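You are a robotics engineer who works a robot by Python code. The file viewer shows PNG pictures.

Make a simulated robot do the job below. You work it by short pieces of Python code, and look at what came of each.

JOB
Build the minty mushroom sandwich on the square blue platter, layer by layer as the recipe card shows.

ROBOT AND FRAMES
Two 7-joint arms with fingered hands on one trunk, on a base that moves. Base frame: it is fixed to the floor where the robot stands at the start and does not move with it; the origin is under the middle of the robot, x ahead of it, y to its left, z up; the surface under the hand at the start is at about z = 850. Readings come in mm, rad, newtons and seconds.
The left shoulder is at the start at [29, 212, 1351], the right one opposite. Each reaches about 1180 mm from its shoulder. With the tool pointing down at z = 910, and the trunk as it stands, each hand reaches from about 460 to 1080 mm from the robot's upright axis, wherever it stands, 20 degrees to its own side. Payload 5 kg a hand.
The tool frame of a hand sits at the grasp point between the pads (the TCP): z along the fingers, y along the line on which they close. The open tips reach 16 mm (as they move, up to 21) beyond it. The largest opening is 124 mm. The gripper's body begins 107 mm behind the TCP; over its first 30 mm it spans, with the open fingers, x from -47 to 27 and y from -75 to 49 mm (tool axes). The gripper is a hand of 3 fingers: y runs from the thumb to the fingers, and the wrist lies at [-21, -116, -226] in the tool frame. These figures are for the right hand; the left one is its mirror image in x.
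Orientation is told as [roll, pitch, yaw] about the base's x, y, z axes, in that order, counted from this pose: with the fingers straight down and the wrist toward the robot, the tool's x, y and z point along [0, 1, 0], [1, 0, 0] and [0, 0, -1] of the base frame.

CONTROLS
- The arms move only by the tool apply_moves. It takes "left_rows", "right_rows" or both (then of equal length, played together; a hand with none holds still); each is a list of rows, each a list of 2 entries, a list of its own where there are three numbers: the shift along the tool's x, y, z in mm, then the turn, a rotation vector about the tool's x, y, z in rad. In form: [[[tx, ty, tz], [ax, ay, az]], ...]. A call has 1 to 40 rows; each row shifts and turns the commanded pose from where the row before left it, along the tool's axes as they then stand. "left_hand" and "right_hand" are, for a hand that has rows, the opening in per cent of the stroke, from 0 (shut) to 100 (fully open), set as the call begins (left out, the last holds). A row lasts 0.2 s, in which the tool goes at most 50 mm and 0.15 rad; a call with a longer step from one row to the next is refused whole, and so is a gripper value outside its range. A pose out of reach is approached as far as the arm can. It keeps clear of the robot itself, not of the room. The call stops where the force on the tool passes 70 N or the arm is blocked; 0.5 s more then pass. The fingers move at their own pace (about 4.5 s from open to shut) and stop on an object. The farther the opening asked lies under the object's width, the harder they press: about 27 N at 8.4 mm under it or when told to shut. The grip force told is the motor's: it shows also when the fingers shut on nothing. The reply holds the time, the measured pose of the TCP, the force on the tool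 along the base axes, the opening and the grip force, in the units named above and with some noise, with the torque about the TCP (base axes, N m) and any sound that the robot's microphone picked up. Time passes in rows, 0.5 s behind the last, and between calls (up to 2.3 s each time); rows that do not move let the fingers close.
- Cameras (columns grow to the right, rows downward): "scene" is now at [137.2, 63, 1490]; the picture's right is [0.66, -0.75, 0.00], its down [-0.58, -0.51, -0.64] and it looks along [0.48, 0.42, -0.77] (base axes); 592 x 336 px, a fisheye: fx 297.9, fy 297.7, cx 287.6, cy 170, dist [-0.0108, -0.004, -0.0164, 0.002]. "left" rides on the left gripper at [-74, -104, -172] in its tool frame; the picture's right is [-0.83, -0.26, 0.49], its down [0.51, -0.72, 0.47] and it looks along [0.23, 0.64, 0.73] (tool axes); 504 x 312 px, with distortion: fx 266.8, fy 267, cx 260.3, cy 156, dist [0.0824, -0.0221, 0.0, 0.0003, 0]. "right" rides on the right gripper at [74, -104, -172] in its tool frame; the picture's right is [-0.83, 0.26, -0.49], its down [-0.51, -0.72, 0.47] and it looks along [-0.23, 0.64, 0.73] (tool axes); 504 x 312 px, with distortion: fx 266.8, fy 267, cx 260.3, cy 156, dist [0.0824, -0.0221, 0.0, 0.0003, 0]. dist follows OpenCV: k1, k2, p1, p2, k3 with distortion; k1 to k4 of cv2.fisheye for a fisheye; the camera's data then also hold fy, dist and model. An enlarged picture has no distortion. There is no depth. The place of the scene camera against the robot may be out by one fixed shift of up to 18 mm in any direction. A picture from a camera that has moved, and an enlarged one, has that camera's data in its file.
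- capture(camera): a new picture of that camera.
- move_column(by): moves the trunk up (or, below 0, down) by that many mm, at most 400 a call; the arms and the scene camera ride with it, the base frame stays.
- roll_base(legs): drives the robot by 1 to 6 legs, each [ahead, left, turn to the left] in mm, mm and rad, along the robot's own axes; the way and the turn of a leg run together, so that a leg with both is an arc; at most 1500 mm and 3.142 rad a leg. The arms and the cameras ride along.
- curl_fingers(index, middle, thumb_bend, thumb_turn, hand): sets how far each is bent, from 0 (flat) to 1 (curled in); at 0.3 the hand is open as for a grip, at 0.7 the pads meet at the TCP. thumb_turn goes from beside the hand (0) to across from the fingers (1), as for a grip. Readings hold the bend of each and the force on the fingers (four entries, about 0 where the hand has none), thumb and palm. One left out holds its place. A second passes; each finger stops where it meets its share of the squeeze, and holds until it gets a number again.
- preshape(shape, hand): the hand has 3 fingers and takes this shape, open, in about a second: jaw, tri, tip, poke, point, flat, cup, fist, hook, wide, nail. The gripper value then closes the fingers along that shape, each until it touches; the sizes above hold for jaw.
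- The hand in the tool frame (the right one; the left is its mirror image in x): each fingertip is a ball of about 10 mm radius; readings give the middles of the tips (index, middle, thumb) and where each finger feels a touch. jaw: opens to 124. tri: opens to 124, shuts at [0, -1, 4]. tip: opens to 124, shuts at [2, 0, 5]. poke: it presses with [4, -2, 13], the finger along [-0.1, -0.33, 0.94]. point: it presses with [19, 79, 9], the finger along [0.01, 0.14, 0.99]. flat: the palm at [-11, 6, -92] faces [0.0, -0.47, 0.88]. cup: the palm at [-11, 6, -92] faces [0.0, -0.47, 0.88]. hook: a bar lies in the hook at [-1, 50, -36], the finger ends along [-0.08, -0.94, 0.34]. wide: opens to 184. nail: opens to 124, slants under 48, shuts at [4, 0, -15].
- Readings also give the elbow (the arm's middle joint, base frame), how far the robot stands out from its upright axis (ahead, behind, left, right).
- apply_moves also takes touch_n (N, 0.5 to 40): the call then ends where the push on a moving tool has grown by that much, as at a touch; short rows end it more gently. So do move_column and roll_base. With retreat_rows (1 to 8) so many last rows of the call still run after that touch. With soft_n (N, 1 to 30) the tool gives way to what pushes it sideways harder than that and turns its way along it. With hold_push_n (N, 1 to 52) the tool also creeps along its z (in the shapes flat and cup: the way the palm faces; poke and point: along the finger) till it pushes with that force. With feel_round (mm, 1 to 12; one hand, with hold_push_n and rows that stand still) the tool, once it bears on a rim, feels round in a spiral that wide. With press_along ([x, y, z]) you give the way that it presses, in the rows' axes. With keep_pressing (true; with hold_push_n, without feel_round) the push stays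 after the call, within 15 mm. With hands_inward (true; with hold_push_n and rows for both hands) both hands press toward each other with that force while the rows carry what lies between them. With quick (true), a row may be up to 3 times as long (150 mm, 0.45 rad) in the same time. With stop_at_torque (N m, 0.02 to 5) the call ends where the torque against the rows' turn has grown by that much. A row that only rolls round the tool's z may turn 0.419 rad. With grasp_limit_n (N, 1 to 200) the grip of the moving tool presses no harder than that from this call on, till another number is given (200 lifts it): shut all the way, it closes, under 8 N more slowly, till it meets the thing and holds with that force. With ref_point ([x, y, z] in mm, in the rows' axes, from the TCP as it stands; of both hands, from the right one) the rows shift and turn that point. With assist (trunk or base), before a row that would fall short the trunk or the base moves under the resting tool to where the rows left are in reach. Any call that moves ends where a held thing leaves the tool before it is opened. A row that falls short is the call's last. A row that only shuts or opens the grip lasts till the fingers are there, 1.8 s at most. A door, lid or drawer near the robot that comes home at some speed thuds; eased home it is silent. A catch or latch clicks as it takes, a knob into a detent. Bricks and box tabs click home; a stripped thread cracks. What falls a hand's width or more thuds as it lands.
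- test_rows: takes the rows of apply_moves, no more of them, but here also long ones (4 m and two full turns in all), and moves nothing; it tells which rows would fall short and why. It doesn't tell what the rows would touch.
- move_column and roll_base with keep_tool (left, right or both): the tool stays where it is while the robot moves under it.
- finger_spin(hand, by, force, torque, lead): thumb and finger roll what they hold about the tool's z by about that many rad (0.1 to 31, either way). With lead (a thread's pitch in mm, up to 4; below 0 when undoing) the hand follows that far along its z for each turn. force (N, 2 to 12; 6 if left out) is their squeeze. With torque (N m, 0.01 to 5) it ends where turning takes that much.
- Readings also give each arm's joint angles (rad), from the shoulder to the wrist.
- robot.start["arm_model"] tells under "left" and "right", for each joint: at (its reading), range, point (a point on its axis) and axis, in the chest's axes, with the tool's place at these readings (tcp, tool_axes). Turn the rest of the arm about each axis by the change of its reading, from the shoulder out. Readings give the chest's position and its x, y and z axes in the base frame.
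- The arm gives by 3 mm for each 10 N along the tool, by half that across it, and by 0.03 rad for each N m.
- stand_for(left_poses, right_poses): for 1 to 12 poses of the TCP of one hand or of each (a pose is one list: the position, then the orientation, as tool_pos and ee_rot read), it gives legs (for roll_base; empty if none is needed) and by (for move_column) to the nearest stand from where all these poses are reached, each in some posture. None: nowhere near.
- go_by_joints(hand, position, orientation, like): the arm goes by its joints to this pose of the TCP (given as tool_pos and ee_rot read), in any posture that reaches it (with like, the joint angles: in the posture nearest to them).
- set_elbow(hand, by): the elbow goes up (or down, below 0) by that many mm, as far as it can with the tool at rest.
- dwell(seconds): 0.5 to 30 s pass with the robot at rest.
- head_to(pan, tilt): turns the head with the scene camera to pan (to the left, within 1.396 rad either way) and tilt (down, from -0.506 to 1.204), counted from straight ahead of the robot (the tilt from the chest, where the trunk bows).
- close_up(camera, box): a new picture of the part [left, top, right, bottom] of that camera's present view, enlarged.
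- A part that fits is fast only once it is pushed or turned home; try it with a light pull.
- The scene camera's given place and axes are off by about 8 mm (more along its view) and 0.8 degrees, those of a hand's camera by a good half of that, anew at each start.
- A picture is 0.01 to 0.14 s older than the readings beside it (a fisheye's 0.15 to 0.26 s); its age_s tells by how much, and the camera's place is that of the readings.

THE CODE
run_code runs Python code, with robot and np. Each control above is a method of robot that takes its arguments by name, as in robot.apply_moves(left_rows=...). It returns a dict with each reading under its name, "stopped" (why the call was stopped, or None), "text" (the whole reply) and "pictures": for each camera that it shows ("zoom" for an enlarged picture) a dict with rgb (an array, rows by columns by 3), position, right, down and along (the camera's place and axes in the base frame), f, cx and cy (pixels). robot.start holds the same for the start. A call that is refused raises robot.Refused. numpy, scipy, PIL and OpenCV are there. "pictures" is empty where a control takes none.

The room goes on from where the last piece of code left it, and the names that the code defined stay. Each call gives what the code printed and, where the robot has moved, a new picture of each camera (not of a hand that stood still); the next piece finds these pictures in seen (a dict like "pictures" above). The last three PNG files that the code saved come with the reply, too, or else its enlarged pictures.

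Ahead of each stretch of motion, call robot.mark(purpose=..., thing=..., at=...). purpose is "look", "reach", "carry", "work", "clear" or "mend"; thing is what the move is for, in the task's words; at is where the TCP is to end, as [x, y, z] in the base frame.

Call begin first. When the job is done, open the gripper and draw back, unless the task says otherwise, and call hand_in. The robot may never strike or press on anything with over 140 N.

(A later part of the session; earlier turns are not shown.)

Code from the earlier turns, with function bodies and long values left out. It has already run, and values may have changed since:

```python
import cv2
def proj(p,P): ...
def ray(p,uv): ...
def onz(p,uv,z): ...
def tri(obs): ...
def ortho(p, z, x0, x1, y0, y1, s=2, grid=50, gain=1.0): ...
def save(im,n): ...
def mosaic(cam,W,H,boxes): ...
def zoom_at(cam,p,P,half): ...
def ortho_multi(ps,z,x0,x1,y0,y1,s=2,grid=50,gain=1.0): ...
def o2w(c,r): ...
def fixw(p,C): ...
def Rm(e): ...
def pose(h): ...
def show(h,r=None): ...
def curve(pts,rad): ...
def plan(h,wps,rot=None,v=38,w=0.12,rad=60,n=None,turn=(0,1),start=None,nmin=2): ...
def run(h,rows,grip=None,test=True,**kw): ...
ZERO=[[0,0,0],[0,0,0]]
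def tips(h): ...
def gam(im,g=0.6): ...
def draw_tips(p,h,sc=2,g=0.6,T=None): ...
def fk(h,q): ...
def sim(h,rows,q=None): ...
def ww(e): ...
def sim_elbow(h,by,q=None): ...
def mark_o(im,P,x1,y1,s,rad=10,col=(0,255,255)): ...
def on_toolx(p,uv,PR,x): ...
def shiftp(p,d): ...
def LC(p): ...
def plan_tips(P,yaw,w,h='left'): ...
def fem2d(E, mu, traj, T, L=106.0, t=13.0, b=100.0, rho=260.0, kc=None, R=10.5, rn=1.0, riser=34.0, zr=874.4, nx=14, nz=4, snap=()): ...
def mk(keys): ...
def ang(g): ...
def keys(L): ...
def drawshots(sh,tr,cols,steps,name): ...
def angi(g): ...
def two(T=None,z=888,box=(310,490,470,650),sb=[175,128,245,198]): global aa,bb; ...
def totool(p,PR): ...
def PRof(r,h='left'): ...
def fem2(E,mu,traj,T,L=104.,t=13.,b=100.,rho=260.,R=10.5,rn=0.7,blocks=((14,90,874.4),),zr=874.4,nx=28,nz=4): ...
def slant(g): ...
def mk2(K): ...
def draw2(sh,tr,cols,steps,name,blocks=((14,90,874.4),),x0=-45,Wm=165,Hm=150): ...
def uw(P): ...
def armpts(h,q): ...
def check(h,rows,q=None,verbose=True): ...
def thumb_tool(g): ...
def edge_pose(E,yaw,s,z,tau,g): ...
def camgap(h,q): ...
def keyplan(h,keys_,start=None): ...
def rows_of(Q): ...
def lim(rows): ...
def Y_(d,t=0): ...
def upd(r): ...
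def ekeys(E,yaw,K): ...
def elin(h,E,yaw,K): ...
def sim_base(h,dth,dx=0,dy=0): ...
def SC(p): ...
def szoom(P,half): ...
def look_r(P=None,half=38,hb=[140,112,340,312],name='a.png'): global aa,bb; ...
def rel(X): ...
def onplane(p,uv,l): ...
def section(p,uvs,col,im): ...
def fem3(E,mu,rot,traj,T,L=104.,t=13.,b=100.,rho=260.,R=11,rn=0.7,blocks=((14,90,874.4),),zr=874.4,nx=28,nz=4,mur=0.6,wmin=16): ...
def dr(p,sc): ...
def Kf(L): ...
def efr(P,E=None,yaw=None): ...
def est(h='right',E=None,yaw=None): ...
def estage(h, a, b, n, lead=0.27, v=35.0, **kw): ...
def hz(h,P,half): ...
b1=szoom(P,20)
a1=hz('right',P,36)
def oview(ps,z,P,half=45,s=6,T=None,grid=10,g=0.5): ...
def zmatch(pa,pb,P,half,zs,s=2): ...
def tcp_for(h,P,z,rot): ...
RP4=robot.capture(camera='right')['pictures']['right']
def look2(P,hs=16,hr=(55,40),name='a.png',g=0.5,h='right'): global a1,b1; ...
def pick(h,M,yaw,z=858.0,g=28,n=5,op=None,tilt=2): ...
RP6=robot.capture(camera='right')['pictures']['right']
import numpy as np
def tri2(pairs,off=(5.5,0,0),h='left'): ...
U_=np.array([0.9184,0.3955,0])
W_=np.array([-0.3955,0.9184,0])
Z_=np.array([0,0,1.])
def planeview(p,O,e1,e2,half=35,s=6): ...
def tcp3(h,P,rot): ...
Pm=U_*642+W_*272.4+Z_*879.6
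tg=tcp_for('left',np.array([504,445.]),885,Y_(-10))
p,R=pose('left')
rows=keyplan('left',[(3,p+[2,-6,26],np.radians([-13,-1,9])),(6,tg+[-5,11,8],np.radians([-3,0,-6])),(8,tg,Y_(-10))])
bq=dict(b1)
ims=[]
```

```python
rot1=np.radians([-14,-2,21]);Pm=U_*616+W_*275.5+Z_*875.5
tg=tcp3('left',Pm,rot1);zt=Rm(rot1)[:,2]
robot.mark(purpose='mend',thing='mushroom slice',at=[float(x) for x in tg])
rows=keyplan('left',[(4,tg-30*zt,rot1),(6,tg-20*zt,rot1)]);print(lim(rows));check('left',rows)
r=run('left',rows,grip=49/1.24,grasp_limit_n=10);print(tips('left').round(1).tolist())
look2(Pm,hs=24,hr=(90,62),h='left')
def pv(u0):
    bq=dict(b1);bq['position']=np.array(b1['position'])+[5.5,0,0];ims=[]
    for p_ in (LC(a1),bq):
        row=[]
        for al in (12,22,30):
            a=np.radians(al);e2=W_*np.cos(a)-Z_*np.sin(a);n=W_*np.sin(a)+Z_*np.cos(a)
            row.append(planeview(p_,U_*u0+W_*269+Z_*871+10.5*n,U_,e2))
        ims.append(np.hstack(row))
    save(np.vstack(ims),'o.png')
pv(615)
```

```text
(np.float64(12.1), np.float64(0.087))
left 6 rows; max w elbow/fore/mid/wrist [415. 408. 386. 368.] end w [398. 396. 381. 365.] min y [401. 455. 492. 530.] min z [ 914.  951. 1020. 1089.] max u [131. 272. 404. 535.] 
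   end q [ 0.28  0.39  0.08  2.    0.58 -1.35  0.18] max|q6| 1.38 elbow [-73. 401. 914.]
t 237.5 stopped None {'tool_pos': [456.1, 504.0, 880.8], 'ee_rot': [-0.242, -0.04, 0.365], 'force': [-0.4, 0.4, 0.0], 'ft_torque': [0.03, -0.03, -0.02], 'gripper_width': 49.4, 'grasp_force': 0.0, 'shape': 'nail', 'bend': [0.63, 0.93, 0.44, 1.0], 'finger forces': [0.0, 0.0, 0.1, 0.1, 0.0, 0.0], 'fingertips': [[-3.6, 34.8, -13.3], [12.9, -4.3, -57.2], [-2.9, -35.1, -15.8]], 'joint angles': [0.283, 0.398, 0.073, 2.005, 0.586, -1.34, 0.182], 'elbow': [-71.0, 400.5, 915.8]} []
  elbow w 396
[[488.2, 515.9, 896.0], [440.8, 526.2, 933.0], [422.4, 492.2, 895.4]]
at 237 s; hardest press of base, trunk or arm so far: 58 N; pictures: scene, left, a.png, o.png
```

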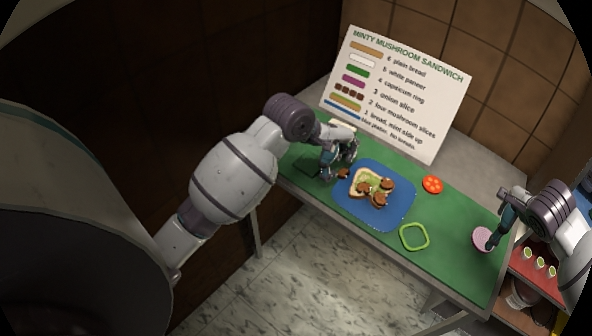

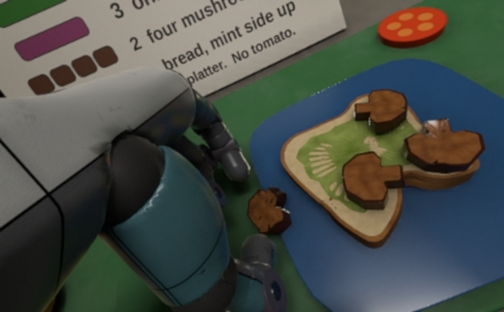

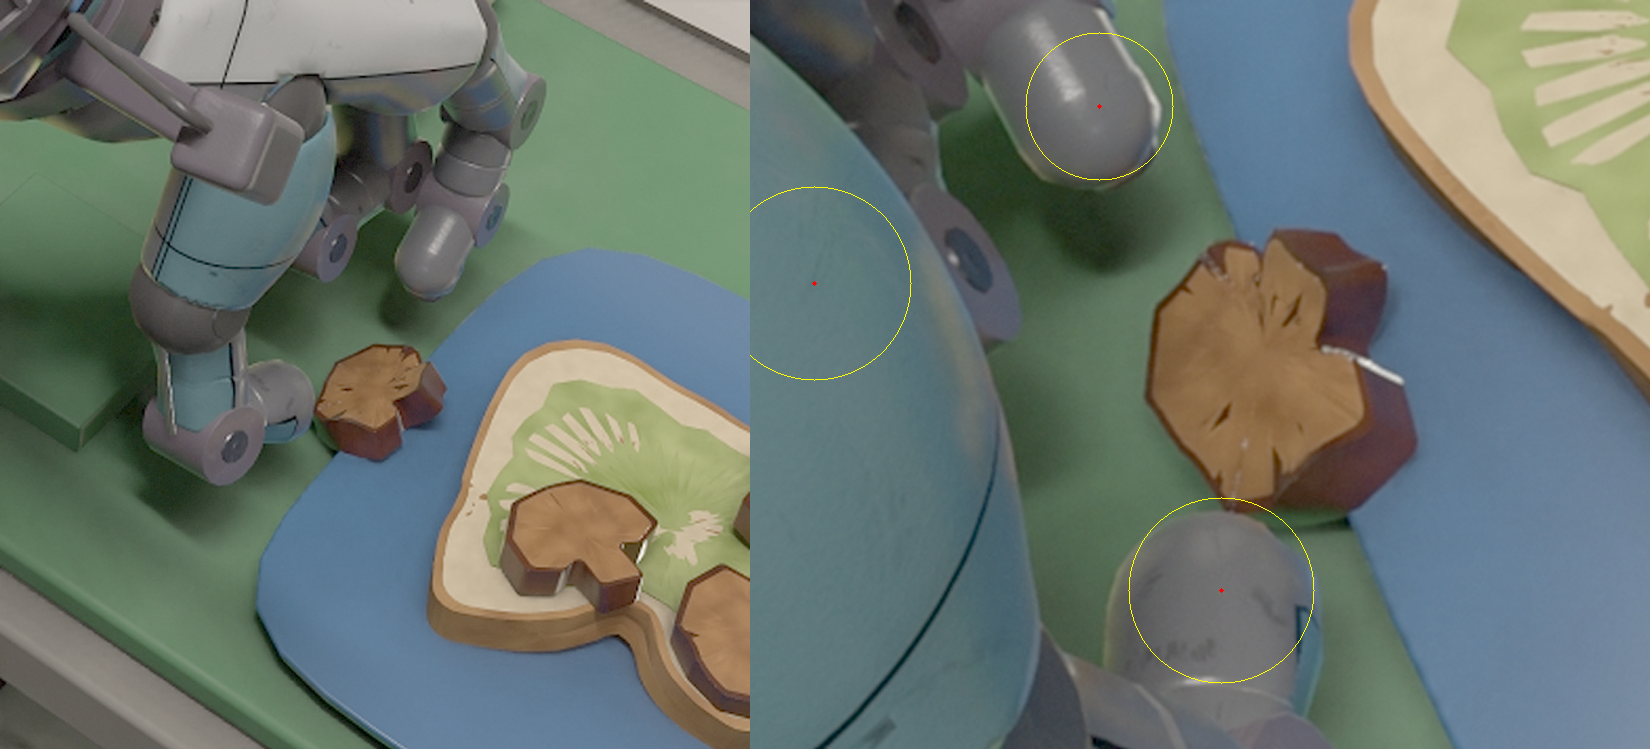

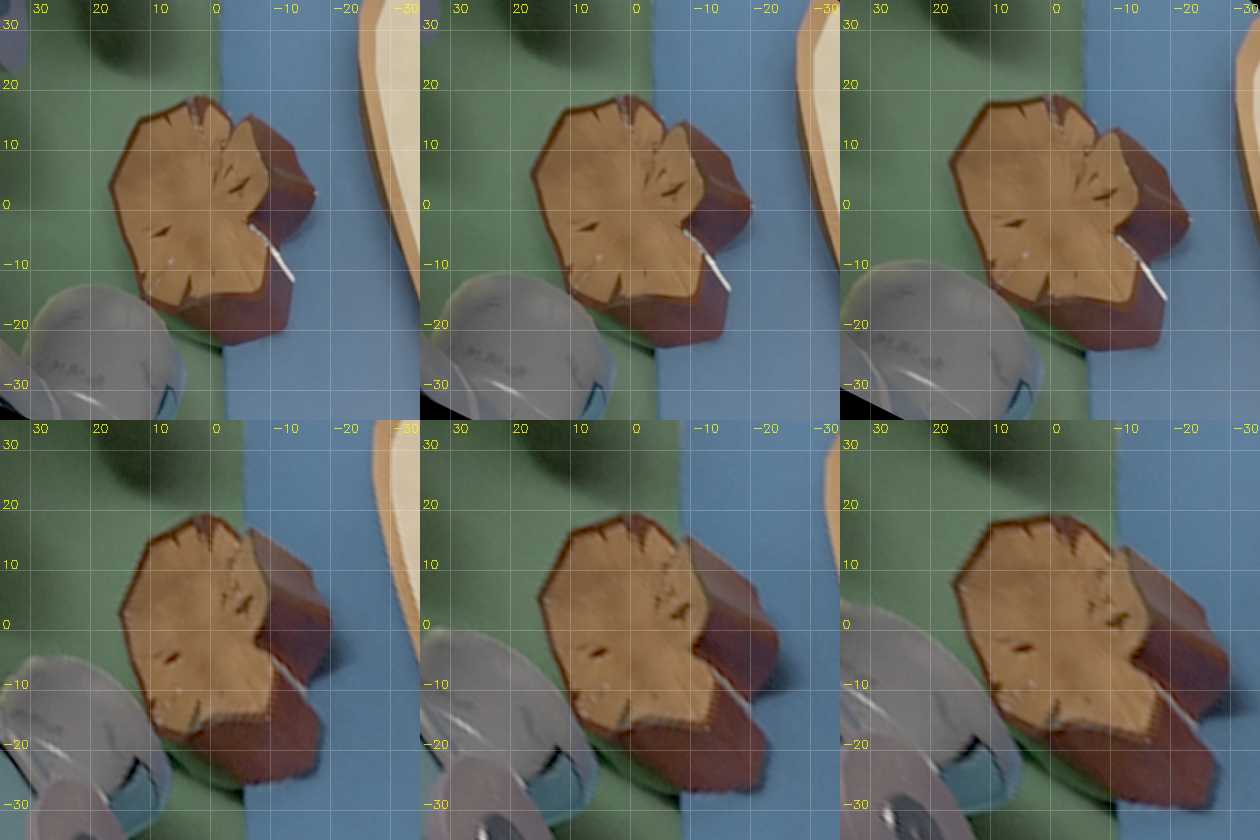

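```python
rot1=np.radians([-14,-2,23]);Pm=U_*616.3+W_*274.3+Z_*873.6
tg=tcp3('left',Pm,rot1);zt=Rm(rot1)[:,2]
r=run('left',keyplan('left',[(3,tg-6*zt,rot1)]));print(tips('left').round(1).tolist())
p,R=pose('left');d=R.T@(Pm-tips('left')[[0,2]].mean(0));print(d)
r=run('left',[[[d[0],d[1],d[2]/3],[0,0,0]]]+[[[0,0,d[2]/3],[0,0,0]]]*2,touch_n=2,test=False)
uvz=lambda T:np.c_[T@U_,T@W_,T[:,2]].round(1).tolist()
print(uvz(tips('left')))
look2(Pm,hs=24,hr=(90,62),h='left',name='b.png')
r=run('left',[ZERO]*2,grip=30.5/1.24,grasp_limit_n=5,test=False);print(uvz(tips('left')))
look2(Pm,hs=24,hr=(90,62),h='left')
```

```text
t 238.4 stopped None {'tool_pos': [457.4, 496.2, 862.8], 'ee_rot': [-0.249, -0.033, 0.397], 'force': [0.7, -0.2, -0.3], 'ft_torque': [-0.01, 0.0, 0.01], 'gripper_width': 49.4, 'grasp_force': 0.0, 'shape': 'nail', 'bend': [0.63, 0.93, 0.44, 1.0], 'finger forces': [0.0, 0.0, 0.0, 0.1, 0.0, 0.1], 'fingertips': [[-3.6, 34.8, -13.3], [12.9, -4.3, -57.2], [-2.9, -35.1, -15.8]], 'joint angles': [0.267, 0.374, 0.065, 1.997, 0.543, -1.318, 0.206], 'elbow': [-77.9, 389.2, 909.9]} []
  elbow w 389
[[489.1, 509.3, 877.7], [441.6, 518.4, 914.9], [424.1, 483.4, 877.7]]
[0.06 0.41 4.22]
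t 239.5 stopped None {'tool_pos': [458.3, 496.0, 860.6], 'ee_rot': [-0.249, -0.033, 0.397], 'force': [0.4, 0.0, 0.9], 'ft_torque': [0.01, -0.03, 0.0], 'gripper_width': 49.4, 'grasp_force': 0.1, 'shape': 'nail', 'bend': [0.63, 0.93, 0.44, 1.0], 'finger forces': [0.1, 0.0, 0.0, 0.0, 0.4, 0.0], 'fingertips': [[-3.6, 34.8, -13.3], [12.9, -4.3, -57.2], [-2.9, -35.1, -15.8]], 'touch': [None, None, [2.4, -26.9, -4.5]], 'joint angles': [0.264, 0.372, 0.061, 1.99, 0.541, -1.307, 0.202], 'elbow': [-74.4, 388.5, 908.5]} []
  elbow w 387
[[651.4, 273.7, 875.5], [611.3, 300.9, 912.7], [581.5, 275.7, 875.5]]
t 241.2 stopped None {'tool_pos': [458.2, 496.0, 860.9], 'ee_rot': [-0.249, -0.033, 0.397], 'force': [-0.6, 1.2, 0.2], 'mean force': [-0.02, -0.3, 0.15], 'ft_torque': [0.0, 0.03, 0.02], 'gripper_width': 31.3, 'grasp_force': 4.3, 'shape': 'nail', 'bend': [0.71, 0.97, 0.5, 1.0], 'finger forces': [0.0, 0.0, 0.1, 0.0, 0.0, 0.0], 'fingertips': [[-4.1, 24.9, -13.9], [13.2, -4.8, -64.8], [-3.5, -27.1, -17.2]], 'joint angles': [0.264, 0.372, 0.061, 1.99, 0.541, -1.309, 0.202], 'elbow': [-78.2, 386.6, 907.4]} []
  elbow w 386
[[641.4, 273.5, 876.2], [610.5, 303.1, 920.3], [589.3, 275.4, 877.5]]
at 241 s; hardest press of base, trunk or arm so far: 58 N; pictures: scene, left, b.png, a.png
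```

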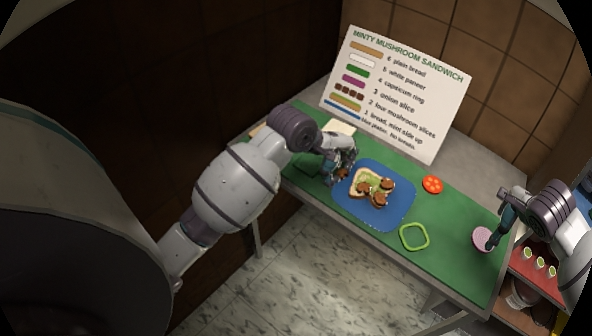

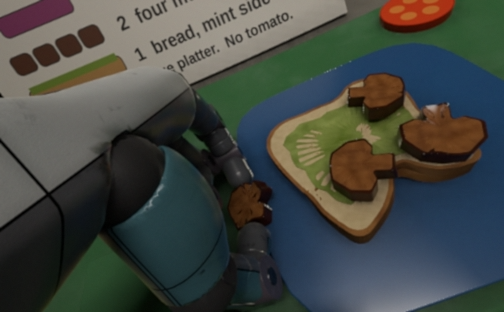

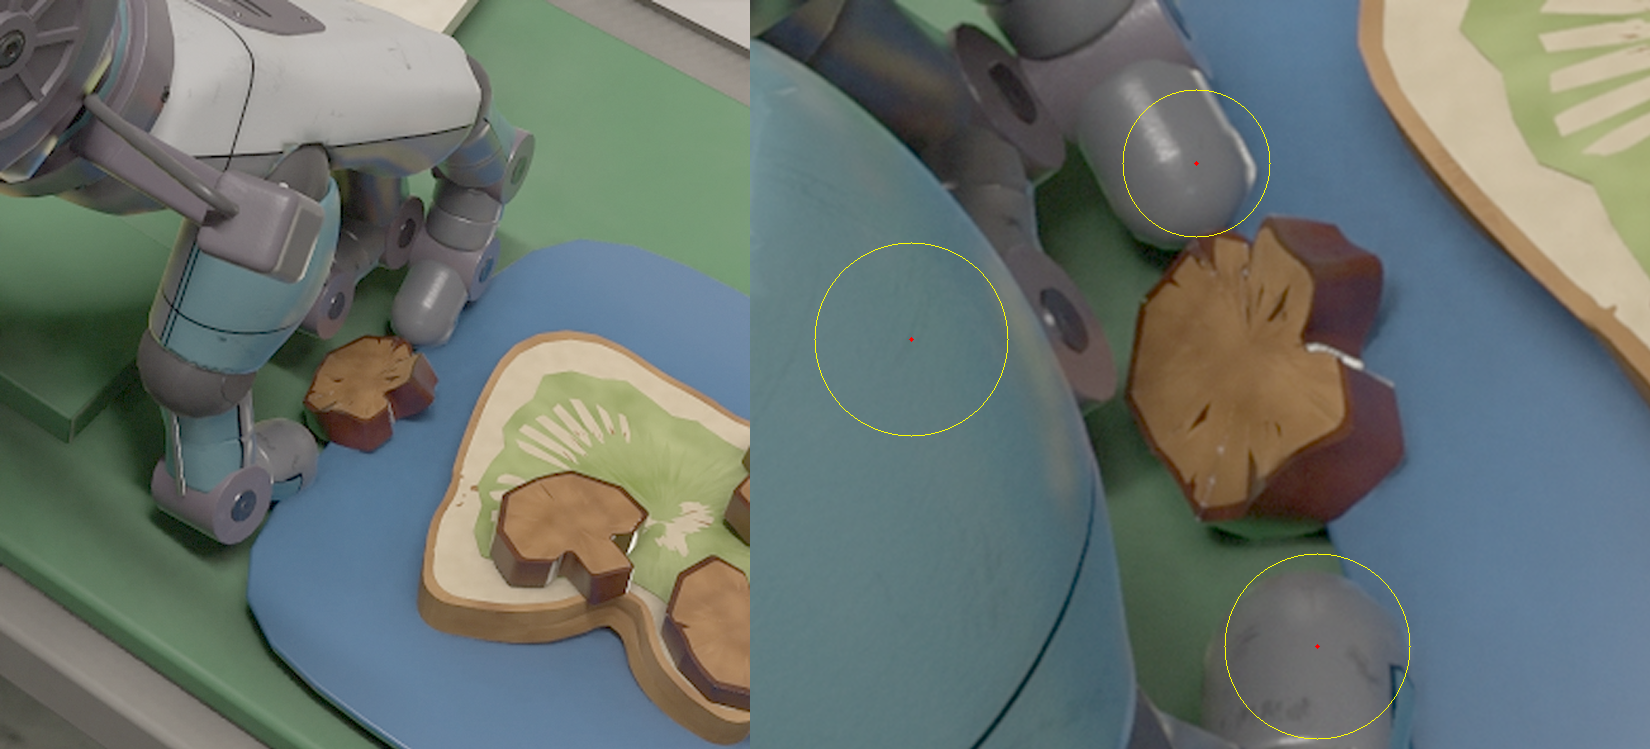

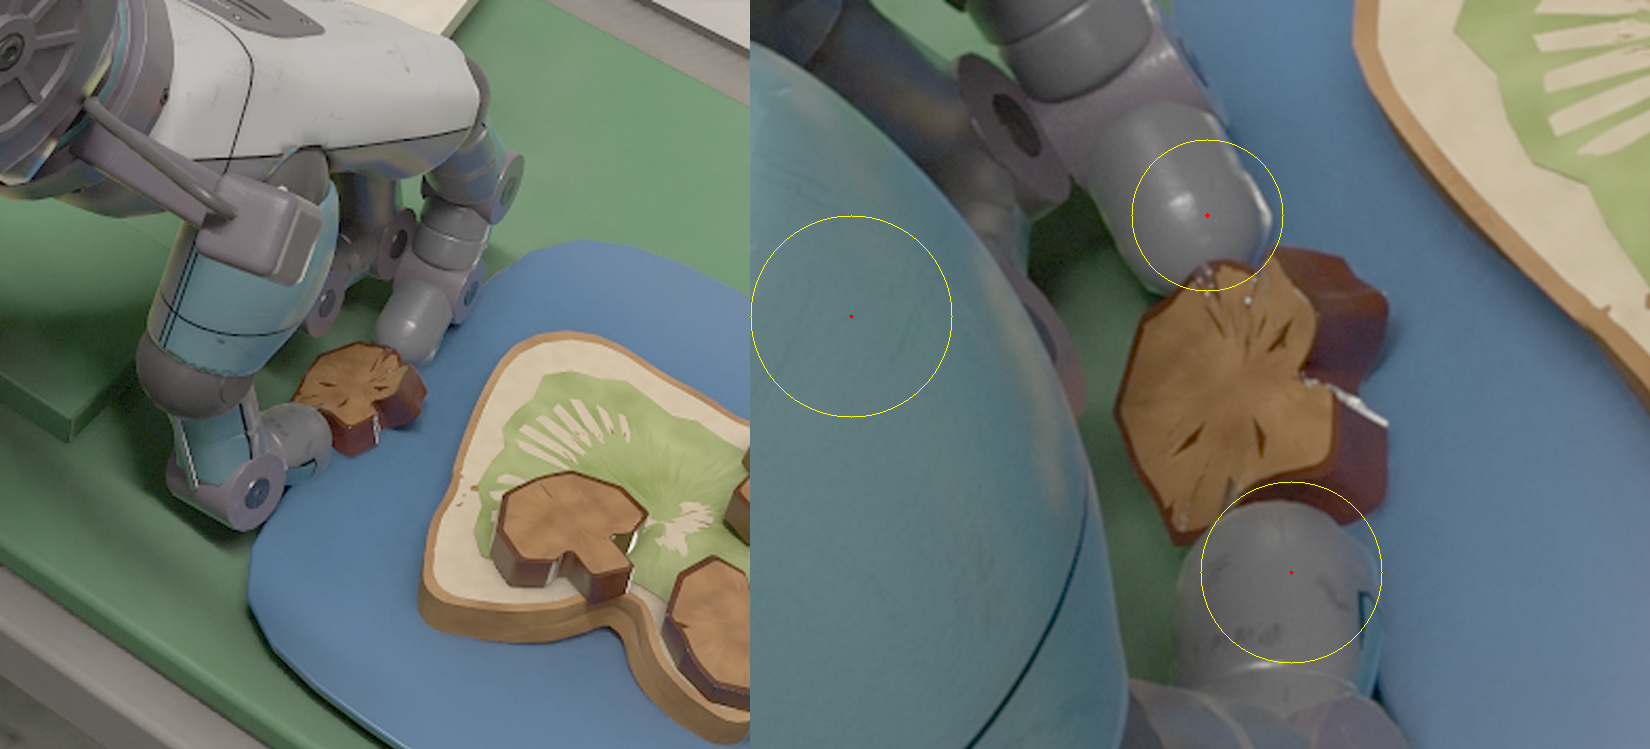

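```python
tg=tcp_for('left',np.array([504,444.]),882.5,Y_(-8))
robot.mark(purpose='carry',thing='mushroom slice',at=[float(x) for x in tg])
p,R=pose('left')
rows=keyplan('left',[(3,p+[6,-5,29],np.radians([-9,-1,14])),(6,tg+[-8,9,9],np.radians([-2,0,-4])),(8,tg,Y_(-8))]);print(lim(rows));check('left',rows)
r=run('left',rows);print(tips('left').round(1))
look2(pose('left')[0]+[0,-15,10],hs=30,hr=(110,76),h='left')
```

```text
(np.float64(20.2), np.float64(0.133))
left 8 rows; max w elbow/fore/mid/wrist [425. 403. 374. 354.] end w [424. 391. 342. 293.] min y [398. 449. 481. 485.] min z [ 913.  947. 1013. 1080.] max u [161. 299. 425. 551.] 
   end q [ 0.46  0.47 -0.19  1.93  0.66 -1.38 -0.16] max|q6| 1.4 elbow [-18. 453. 943.]
t 243.3 stopped None {'tool_pos': [505.6, 445.0, 881.1], 'ee_rot': [0.0, 0.003, -0.133], 'force': [-0.4, 0.7, 0.0], 'ft_torque': [-0.03, -0.03, -0.03], 'gripper_width': 29.1, 'grasp_force': 0.4, 'shape': 'nail', 'bend': [0.71, 0.94, 0.5, 1.0], 'finger forces': [0.0, 0.0, 0.0, 0.0, 0.1, 0.1], 'fingertips': [[-3.4, 23.1, -13.6], [13.1, -4.2, -57.8], [-2.6, -27.2, -15.5]], 'joint angles': [0.459, 0.469, -0.192, 1.932, 0.658, -1.388, -0.15], 'elbow': [-14.8, 449.7, 942.1]} []
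  elbow w 420
[[528.1 438.6 894.6]
 [503.3 458.5 938.9]
 [478.3 446.  896.7]]
at 243 s; hardest press of base, trunk or arm so far: 58 N; pictures: scene, left, a.png
```

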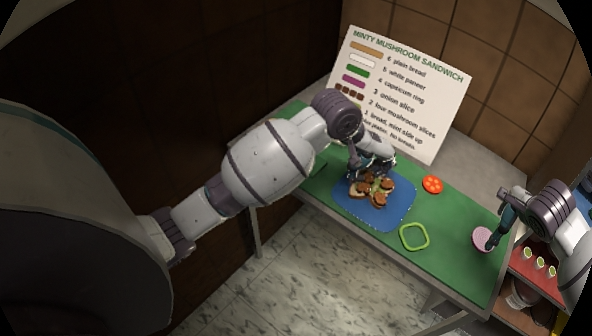

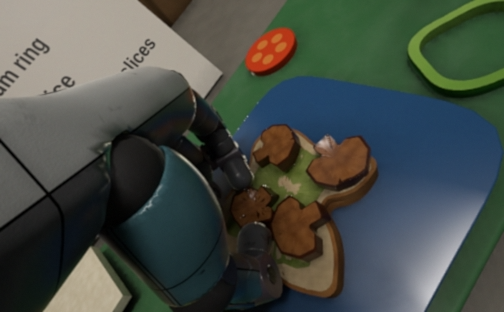

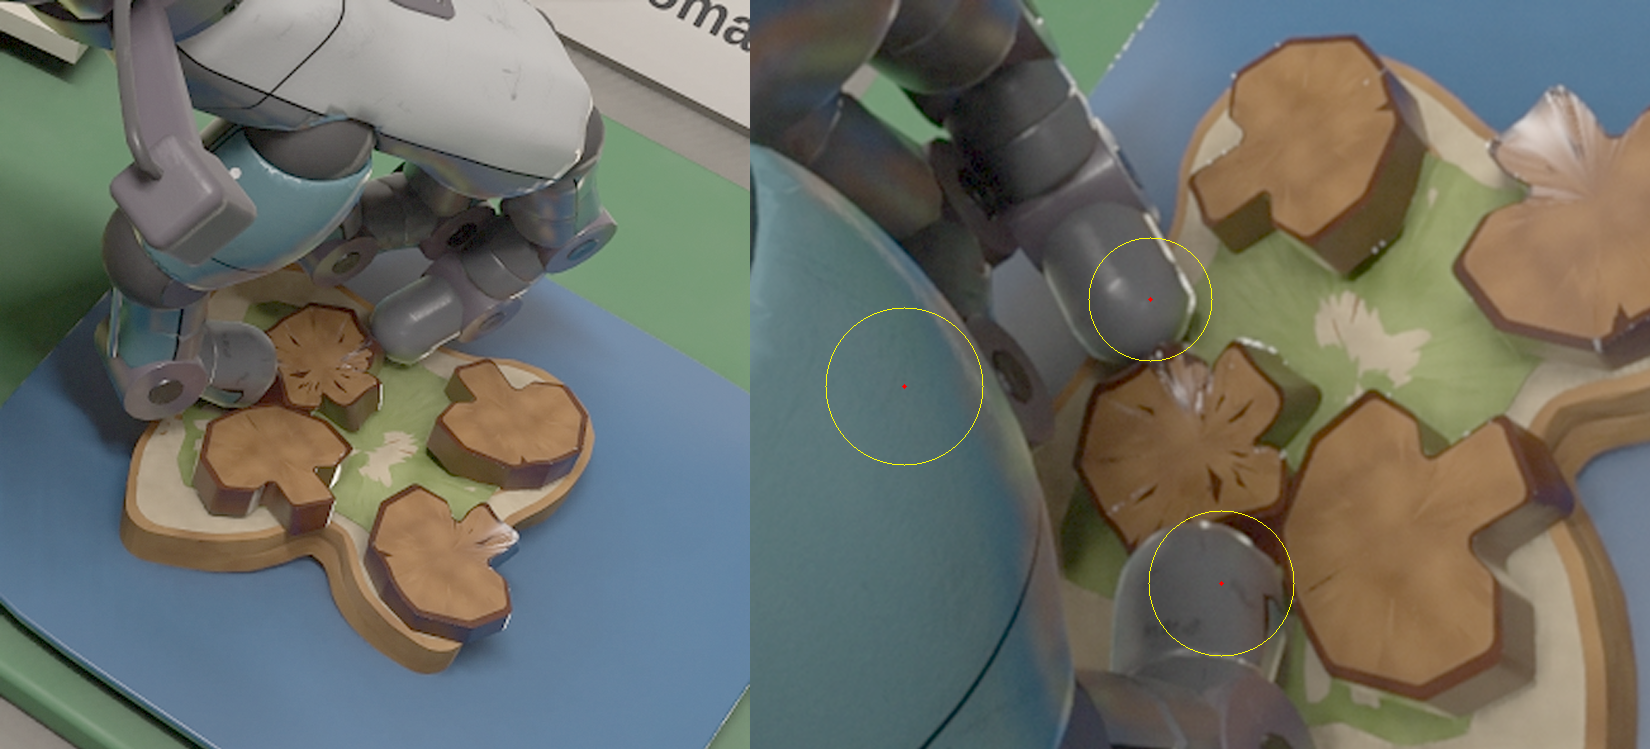

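```python
p,R=pose('left')
robot.mark(purpose='clear',thing='mushroom slice',at=[524,634,955])
rows=keyplan('left',[(2,p+[0,0.5,3],Y_(-8)),(5,p+[0,8,32],Y_(-7)),(13,[524,634,955],Y_(30))]);print(lim(rows));check('left',rows)
r=run('left',rows,grip=50/1.24,grasp_limit_n=10)
b2=szoom(np.array([501,412,890.]),34)
save(oview([b2],[887,897],(495,412),half=75,s=4,grid=20),'m.png')
LPP=hz('left',np.array([528,636,882.]),70)
RO=hz('right',np.array([685,136,882.]),60);bo=szoom(np.array([688,138,884.]),22)
save(np.vstack([oview([RO,RP4,RP6],z,(688,138),half=55,s=4,grid=20) for z in (880,886)]),'o.png')
```

```text
(np.float64(31.5), np.float64(0.112))
left 13 rows; max w elbow/fore/mid/wrist [432. 428. 408. 388.] end w [431. 428. 408. 388.] min y [452. 475. 480. 484.] min z [ 943.  977. 1043. 1109.] max u [224. 361. 487. 613.] 
   end q [ 0.62  0.48 -0.03  1.78  0.38 -1.5   0.24] max|q6| 1.5 elbow [ 38. 484. 973.]
t 246.3 stopped None {'tool_pos': [522.5, 635.9, 954.3], 'ee_rot': [0.0, 0.003, 0.52], 'force': [-1.0, 1.0, -0.2], 'ft_torque': [0.0, -0.01, -0.03], 'gripper_width': 50.0, 'grasp_force': 0.1, 'shape': 'nail', 'bend': [0.62, 0.93, 0.44, 1.0], 'finger forces': [0.0, 0.0, 0.1, 0.0, 0.0, 0.0], 'fingertips': [[-3.3, 35.1, -13.4], [12.9, -4.3, -56.4], [-3.2, -36.0, -14.4]], 'joint angles': [0.616, 0.483, -0.03, 1.784, 0.384, -1.501, 0.232], 'elbow': [36.0, 482.8, 975.2]} []
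  elbow w 430
at 246 s; hardest press of base, trunk or arm so far: 58 N; pictures: scene, left, m.png, o.png
```

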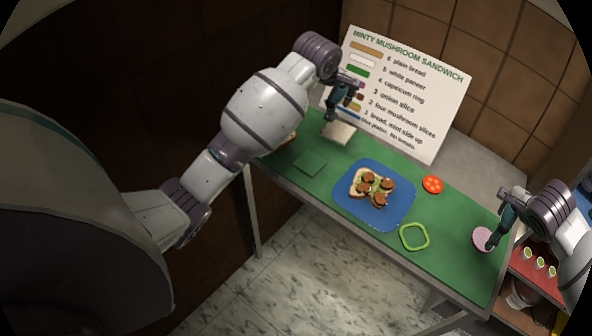

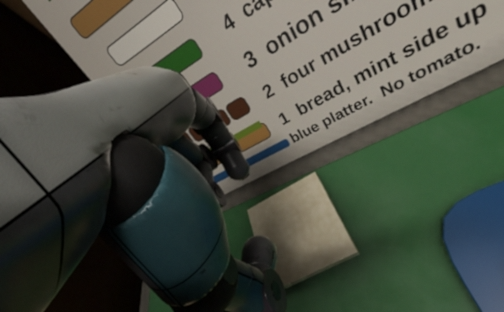

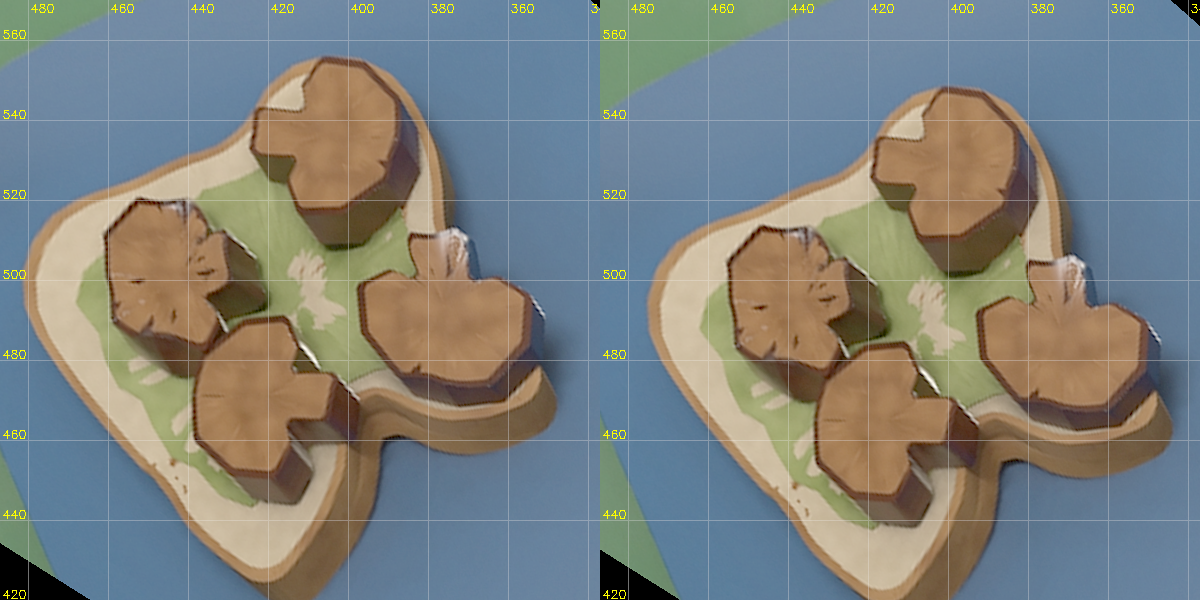

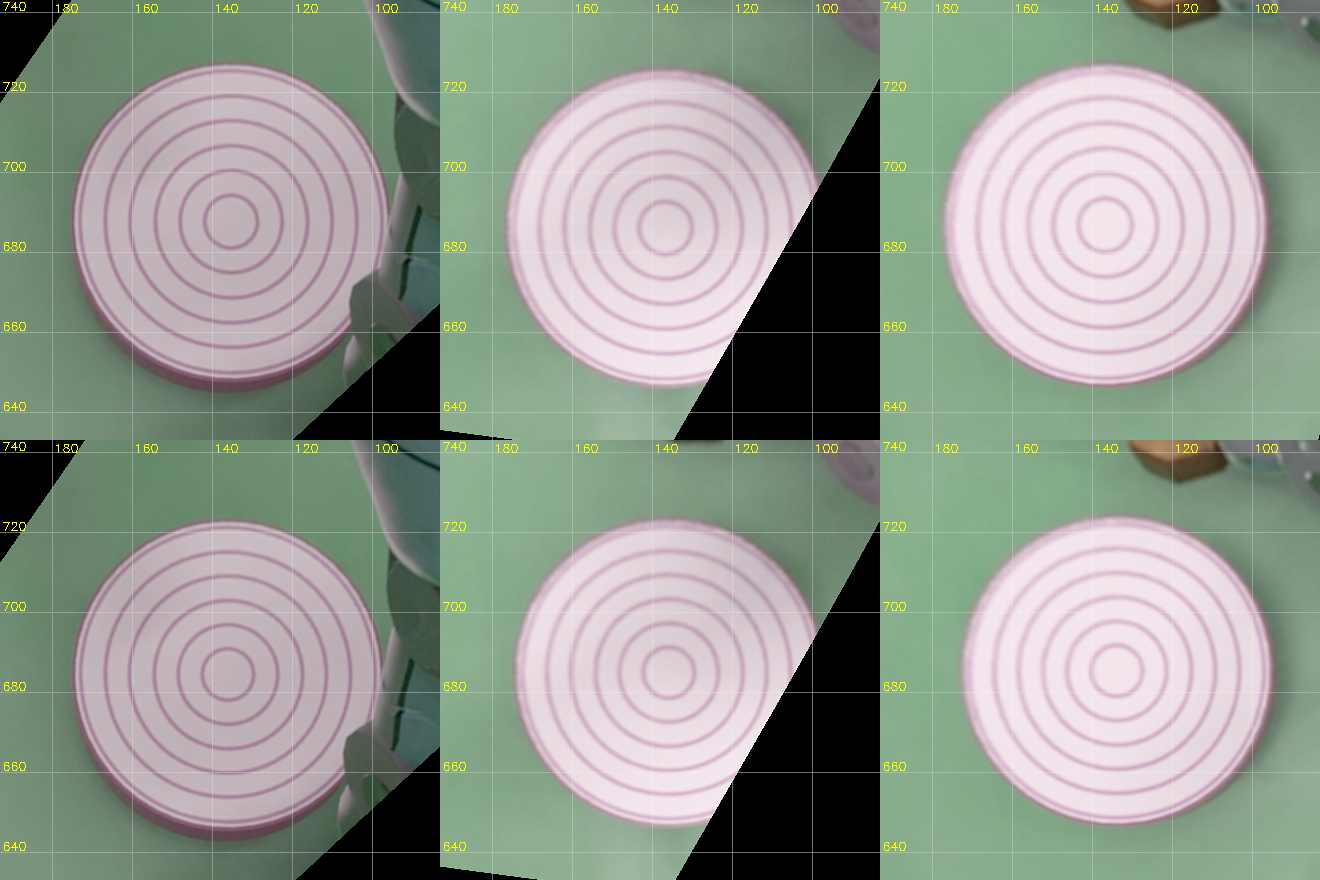

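```python
ON=np.array([686.5,136.]);SC_=np.array([499.,409.])
yw=Y_(22);tg=np.r_[ON,880.3]-Rm(yw)@[-4,-0.8,0]
robot.mark(purpose='reach',thing='onion slice',at=[float(x) for x in tg])
r=upd(robot.preshape(shape='jaw',hand='right'));show('right',r)
r=run('right',keyplan('right',[(4,tg+[0,0,26],yw),(8,tg,yw)]),grip=92/1.24,grasp_limit_n=10);print(tips('right').round(1).tolist())
look2(np.r_[ON,880],hs=28,hr=(120,84))
T=tips('right');save(oview([a1],882,ON,half=75,s=4,grid=20,T=T),'o.png')
```

```text
t 247.2 stopped None {'tool_pos': [686.5, 137.5, 947.2], 'ee_rot': [-0.006, -0.001, 0.388], 'force': [0.1, 0.2, 0.4], 'ft_torque': [0.02, 0.01, 0.01], 'gripper_width': 115.2, 'grasp_force': 0.0, 'shape': 'jaw', 'bend': [0.31, 0.32, 0.34, 1.0], 'finger forces': [0.0, 0.1, 0.0, 0.1, 0.1, 0.1], 'fingertips': [[8.3, 70.9, 4.0], [-16.5, 68.1, 4.7], [-0.1, -72.0, 1.5]], 'joint angles': [1.36, 0.82, -1.421, 1.957, 0.618, -1.271, 1.234], 'elbow': [530.4, -361.9, 1206.8]} []
t 249.2 stopped None {'tool_pos': [684.8, 138.1, 878.9], 'ee_rot': [-0.006, -0.001, 0.388], 'force': [-0.9, 1.1, -0.3], 'ft_torque': [0.01, 0.0, 0.01], 'gripper_width': 92.4, 'grasp_force': 0.0, 'shape': 'jaw', 'bend': [0.41, 0.41, 0.4, 0.99], 'finger forces': [0.0, 0.1, 0.1, 0.0, 0.0, 0.0], 'fingertips': [[8.0, 54.9, 4.6], [-16.5, 55.2, 4.4], [-0.1, -55.4, 4.0]], 'joint angles': [1.281, 0.794, -1.452, 1.887, 0.525, -1.196, 1.264], 'elbow': [519.0, -352.2, 1176.6]} []
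[[732.6, 166.3, 874.3], [742.2, 143.7, 874.7], [633.6, 117.0, 874.8]]
at 249 s; hardest press of base, trunk or arm so far: 58 N; pictures: scene, right, a.png, o.png
```

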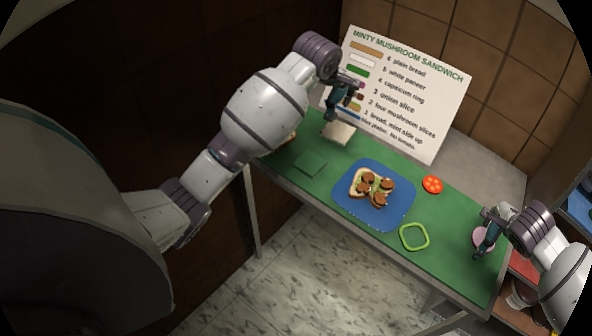

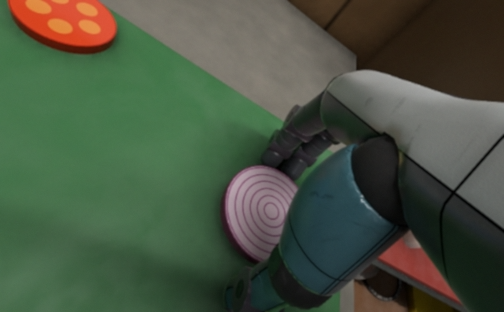

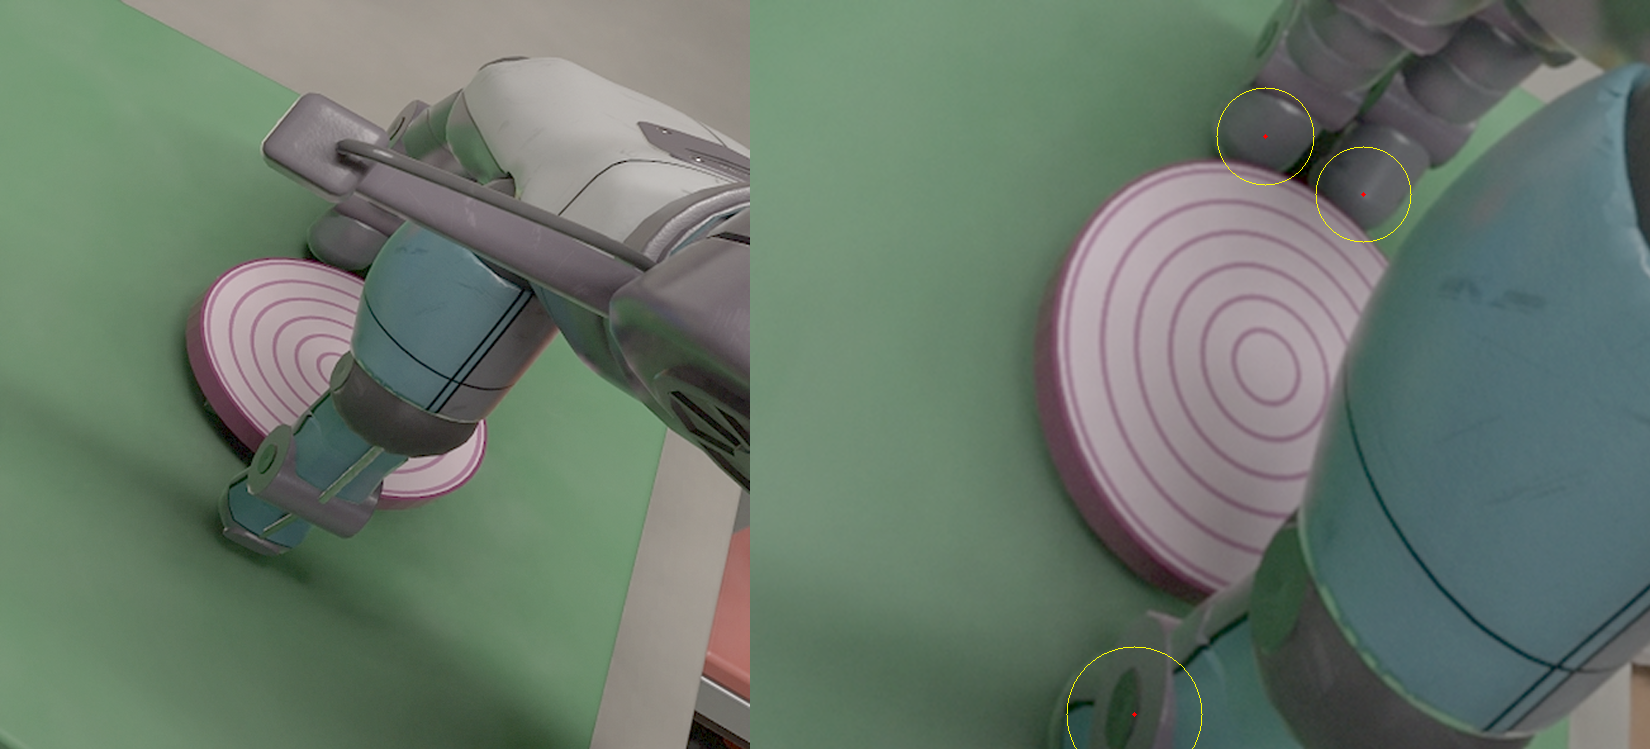

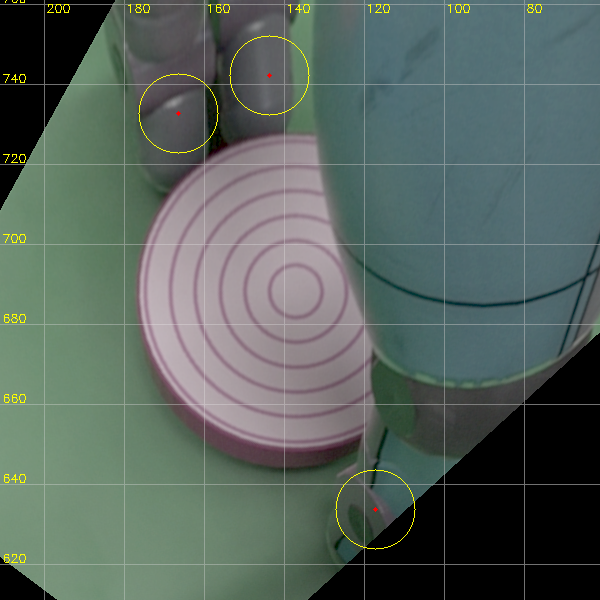

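```python
r=run('right',[[[0,0.7,-0.5],[0,0,0]],ZERO,ZERO],grip=71/1.24,grasp_limit_n=6,test=False);print(tips('right').round(1).tolist())
look2(np.r_[ON,880],hs=28,hr=(120,84))
T=tips('right');save(oview([a1],884,ON,half=75,s=4,grid=20,T=T),'o.png')
```

```text
t 250.9 stopped None {'tool_pos': [686.2, 140.3, 880.9], 'ee_rot': [-0.006, -0.001, 0.388], 'force': [-0.1, -0.2, 0.2], 'mean force': [-0.42, 0.44, 0.2], 'ft_torque': [0.02, -0.01, -0.05], 'gripper_width': 70.6, 'grasp_force': 1.6, 'shape': 'jaw', 'bend': [0.48, 0.47, 0.46, 1.0], 'finger forces': [0.1, 0.0, 0.0, 0.1, 0.1, 0.0], 'fingertips': [[7.7, 44.0, 5.4], [-15.7, 44.4, 4.9], [0.1, -46.0, 4.3]], 'joint angles': [1.283, 0.792, -1.452, 1.887, 0.525, -1.197, 1.262], 'elbow': [519.3, -356.7, 1176.9]} []
[[724.0, 164.0, 875.5], [733.3, 142.5, 876.1], [643.6, 123.0, 876.6]]
at 251 s; hardest press of base, trunk or arm so far: 58 N; pictures: scene, right, a.png, o.png
```

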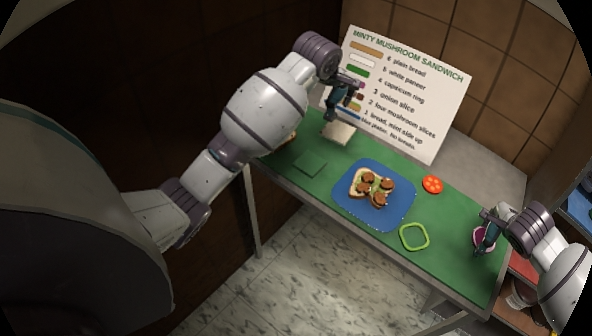

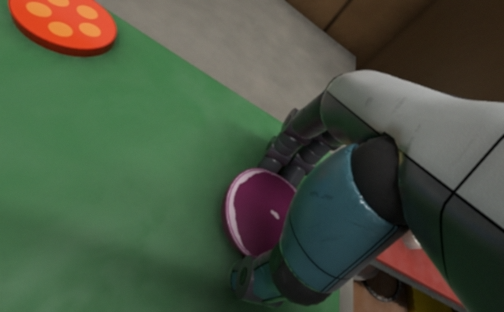

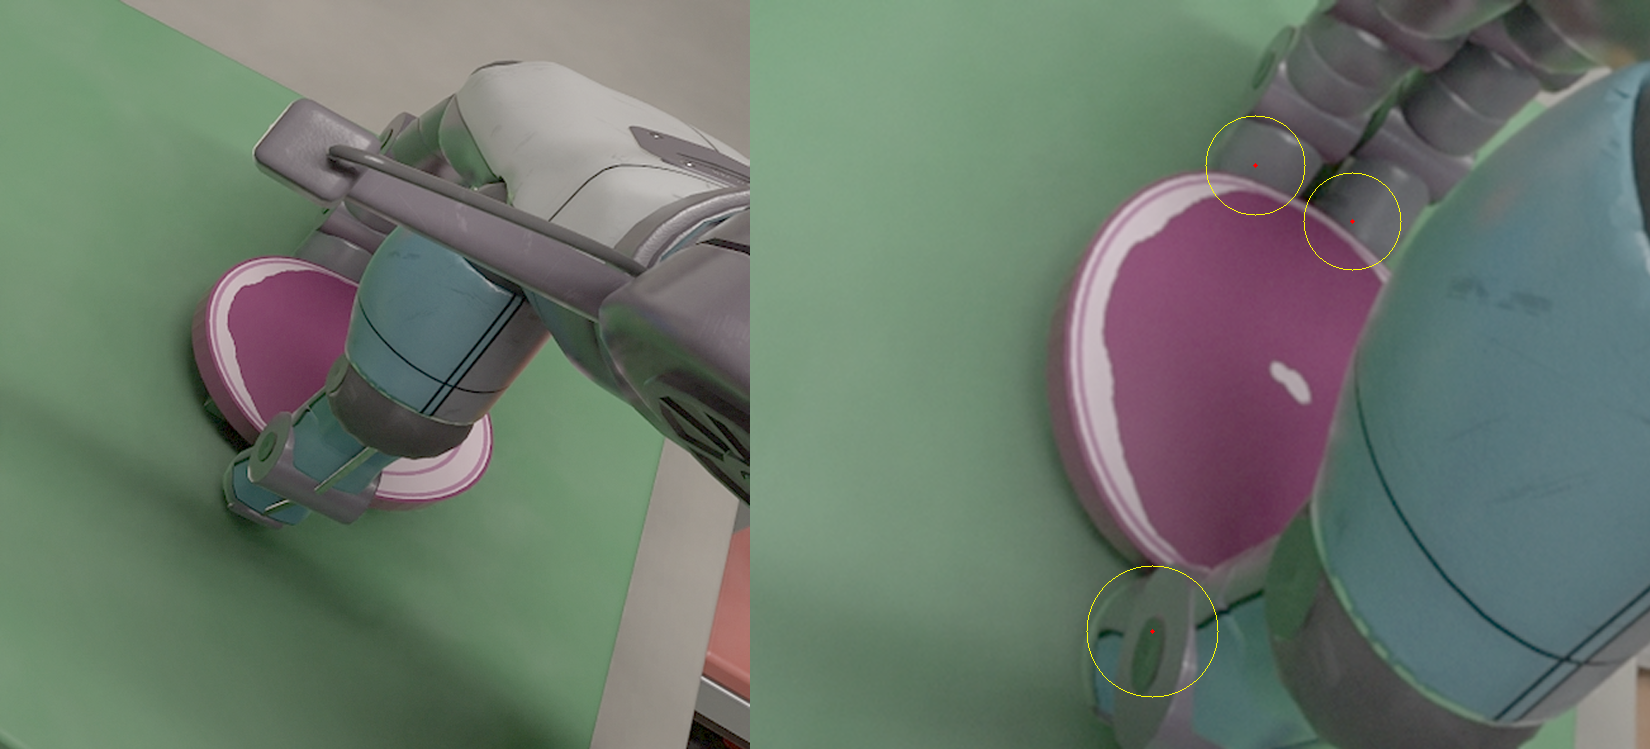

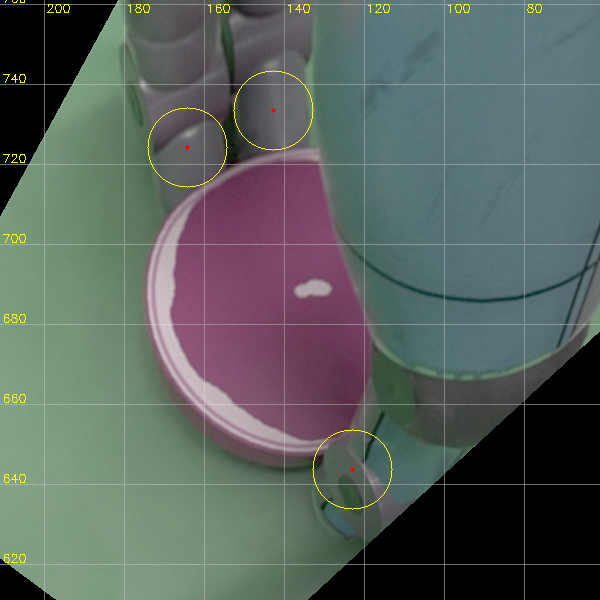

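```python
def hcam(h='right',box=(190,140,350,300)):
    return robot.close_up(camera=h,box=list(box))['pictures']['zoom']
def strip(ps,name='a.png',H=620,g=0.5):
    o=[]
    for q in ps:
        im=gam(q['rgb'],g);h_,w_=im.shape[:2];c0=(w_-h_)//2;im=im[:,c0:c0+h_]
        im=np.ascontiguousarray(cv2.resize(im,(H,H),interpolation=cv2.INTER_CUBIC));ov=im.copy()
        for k in range(0,H,62): cv2.line(ov,(0,k),(H,k),(255,255,255),1);cv2.line(ov,(k,0),(k,H),(255,255,255),1)
        o.append(cv2.addWeighted(ov,0.15,im,0.85,0))
    save(np.hstack(o),name)
robot.mark(purpose='carry',thing='onion slice',at=[497,412,905])
h0=hcam()
r=run('right',[[[0,0,-5],[0,0,0]],[[0,0,-7],[0,0,0]]],test=False);h1=hcam()
b1=szoom(np.r_[ON,885],28)
strip([h0,h1,b1])
```

```text
t 252.0 stopped None {'tool_pos': [687.0, 139.0, 891.5], 'ee_rot': [-0.006, -0.001, 0.388], 'force': [-0.1, -0.2, -0.8], 'ft_torque': [-0.03, 0.01, -0.03], 'gripper_width': 71.1, 'grasp_force': 1.8, 'shape': 'jaw', 'bend': [0.48, 0.47, 0.46, 1.0], 'finger forces': [0.0, 0.0, 0.0, 0.0, 0.0, 0.1], 'fingertips': [[7.7, 44.0, 5.4], [-15.7, 44.4, 4.9], [0.1, -46.0, 4.3]], 'joint angles': [1.293, 0.798, -1.442, 1.899, 0.541, -1.21, 1.253], 'elbow': [522.3, -355.5, 1180.9]} []
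at 252 s; hardest press of base, trunk or arm so far: 58 N; pictures: scene, right, a.png
```

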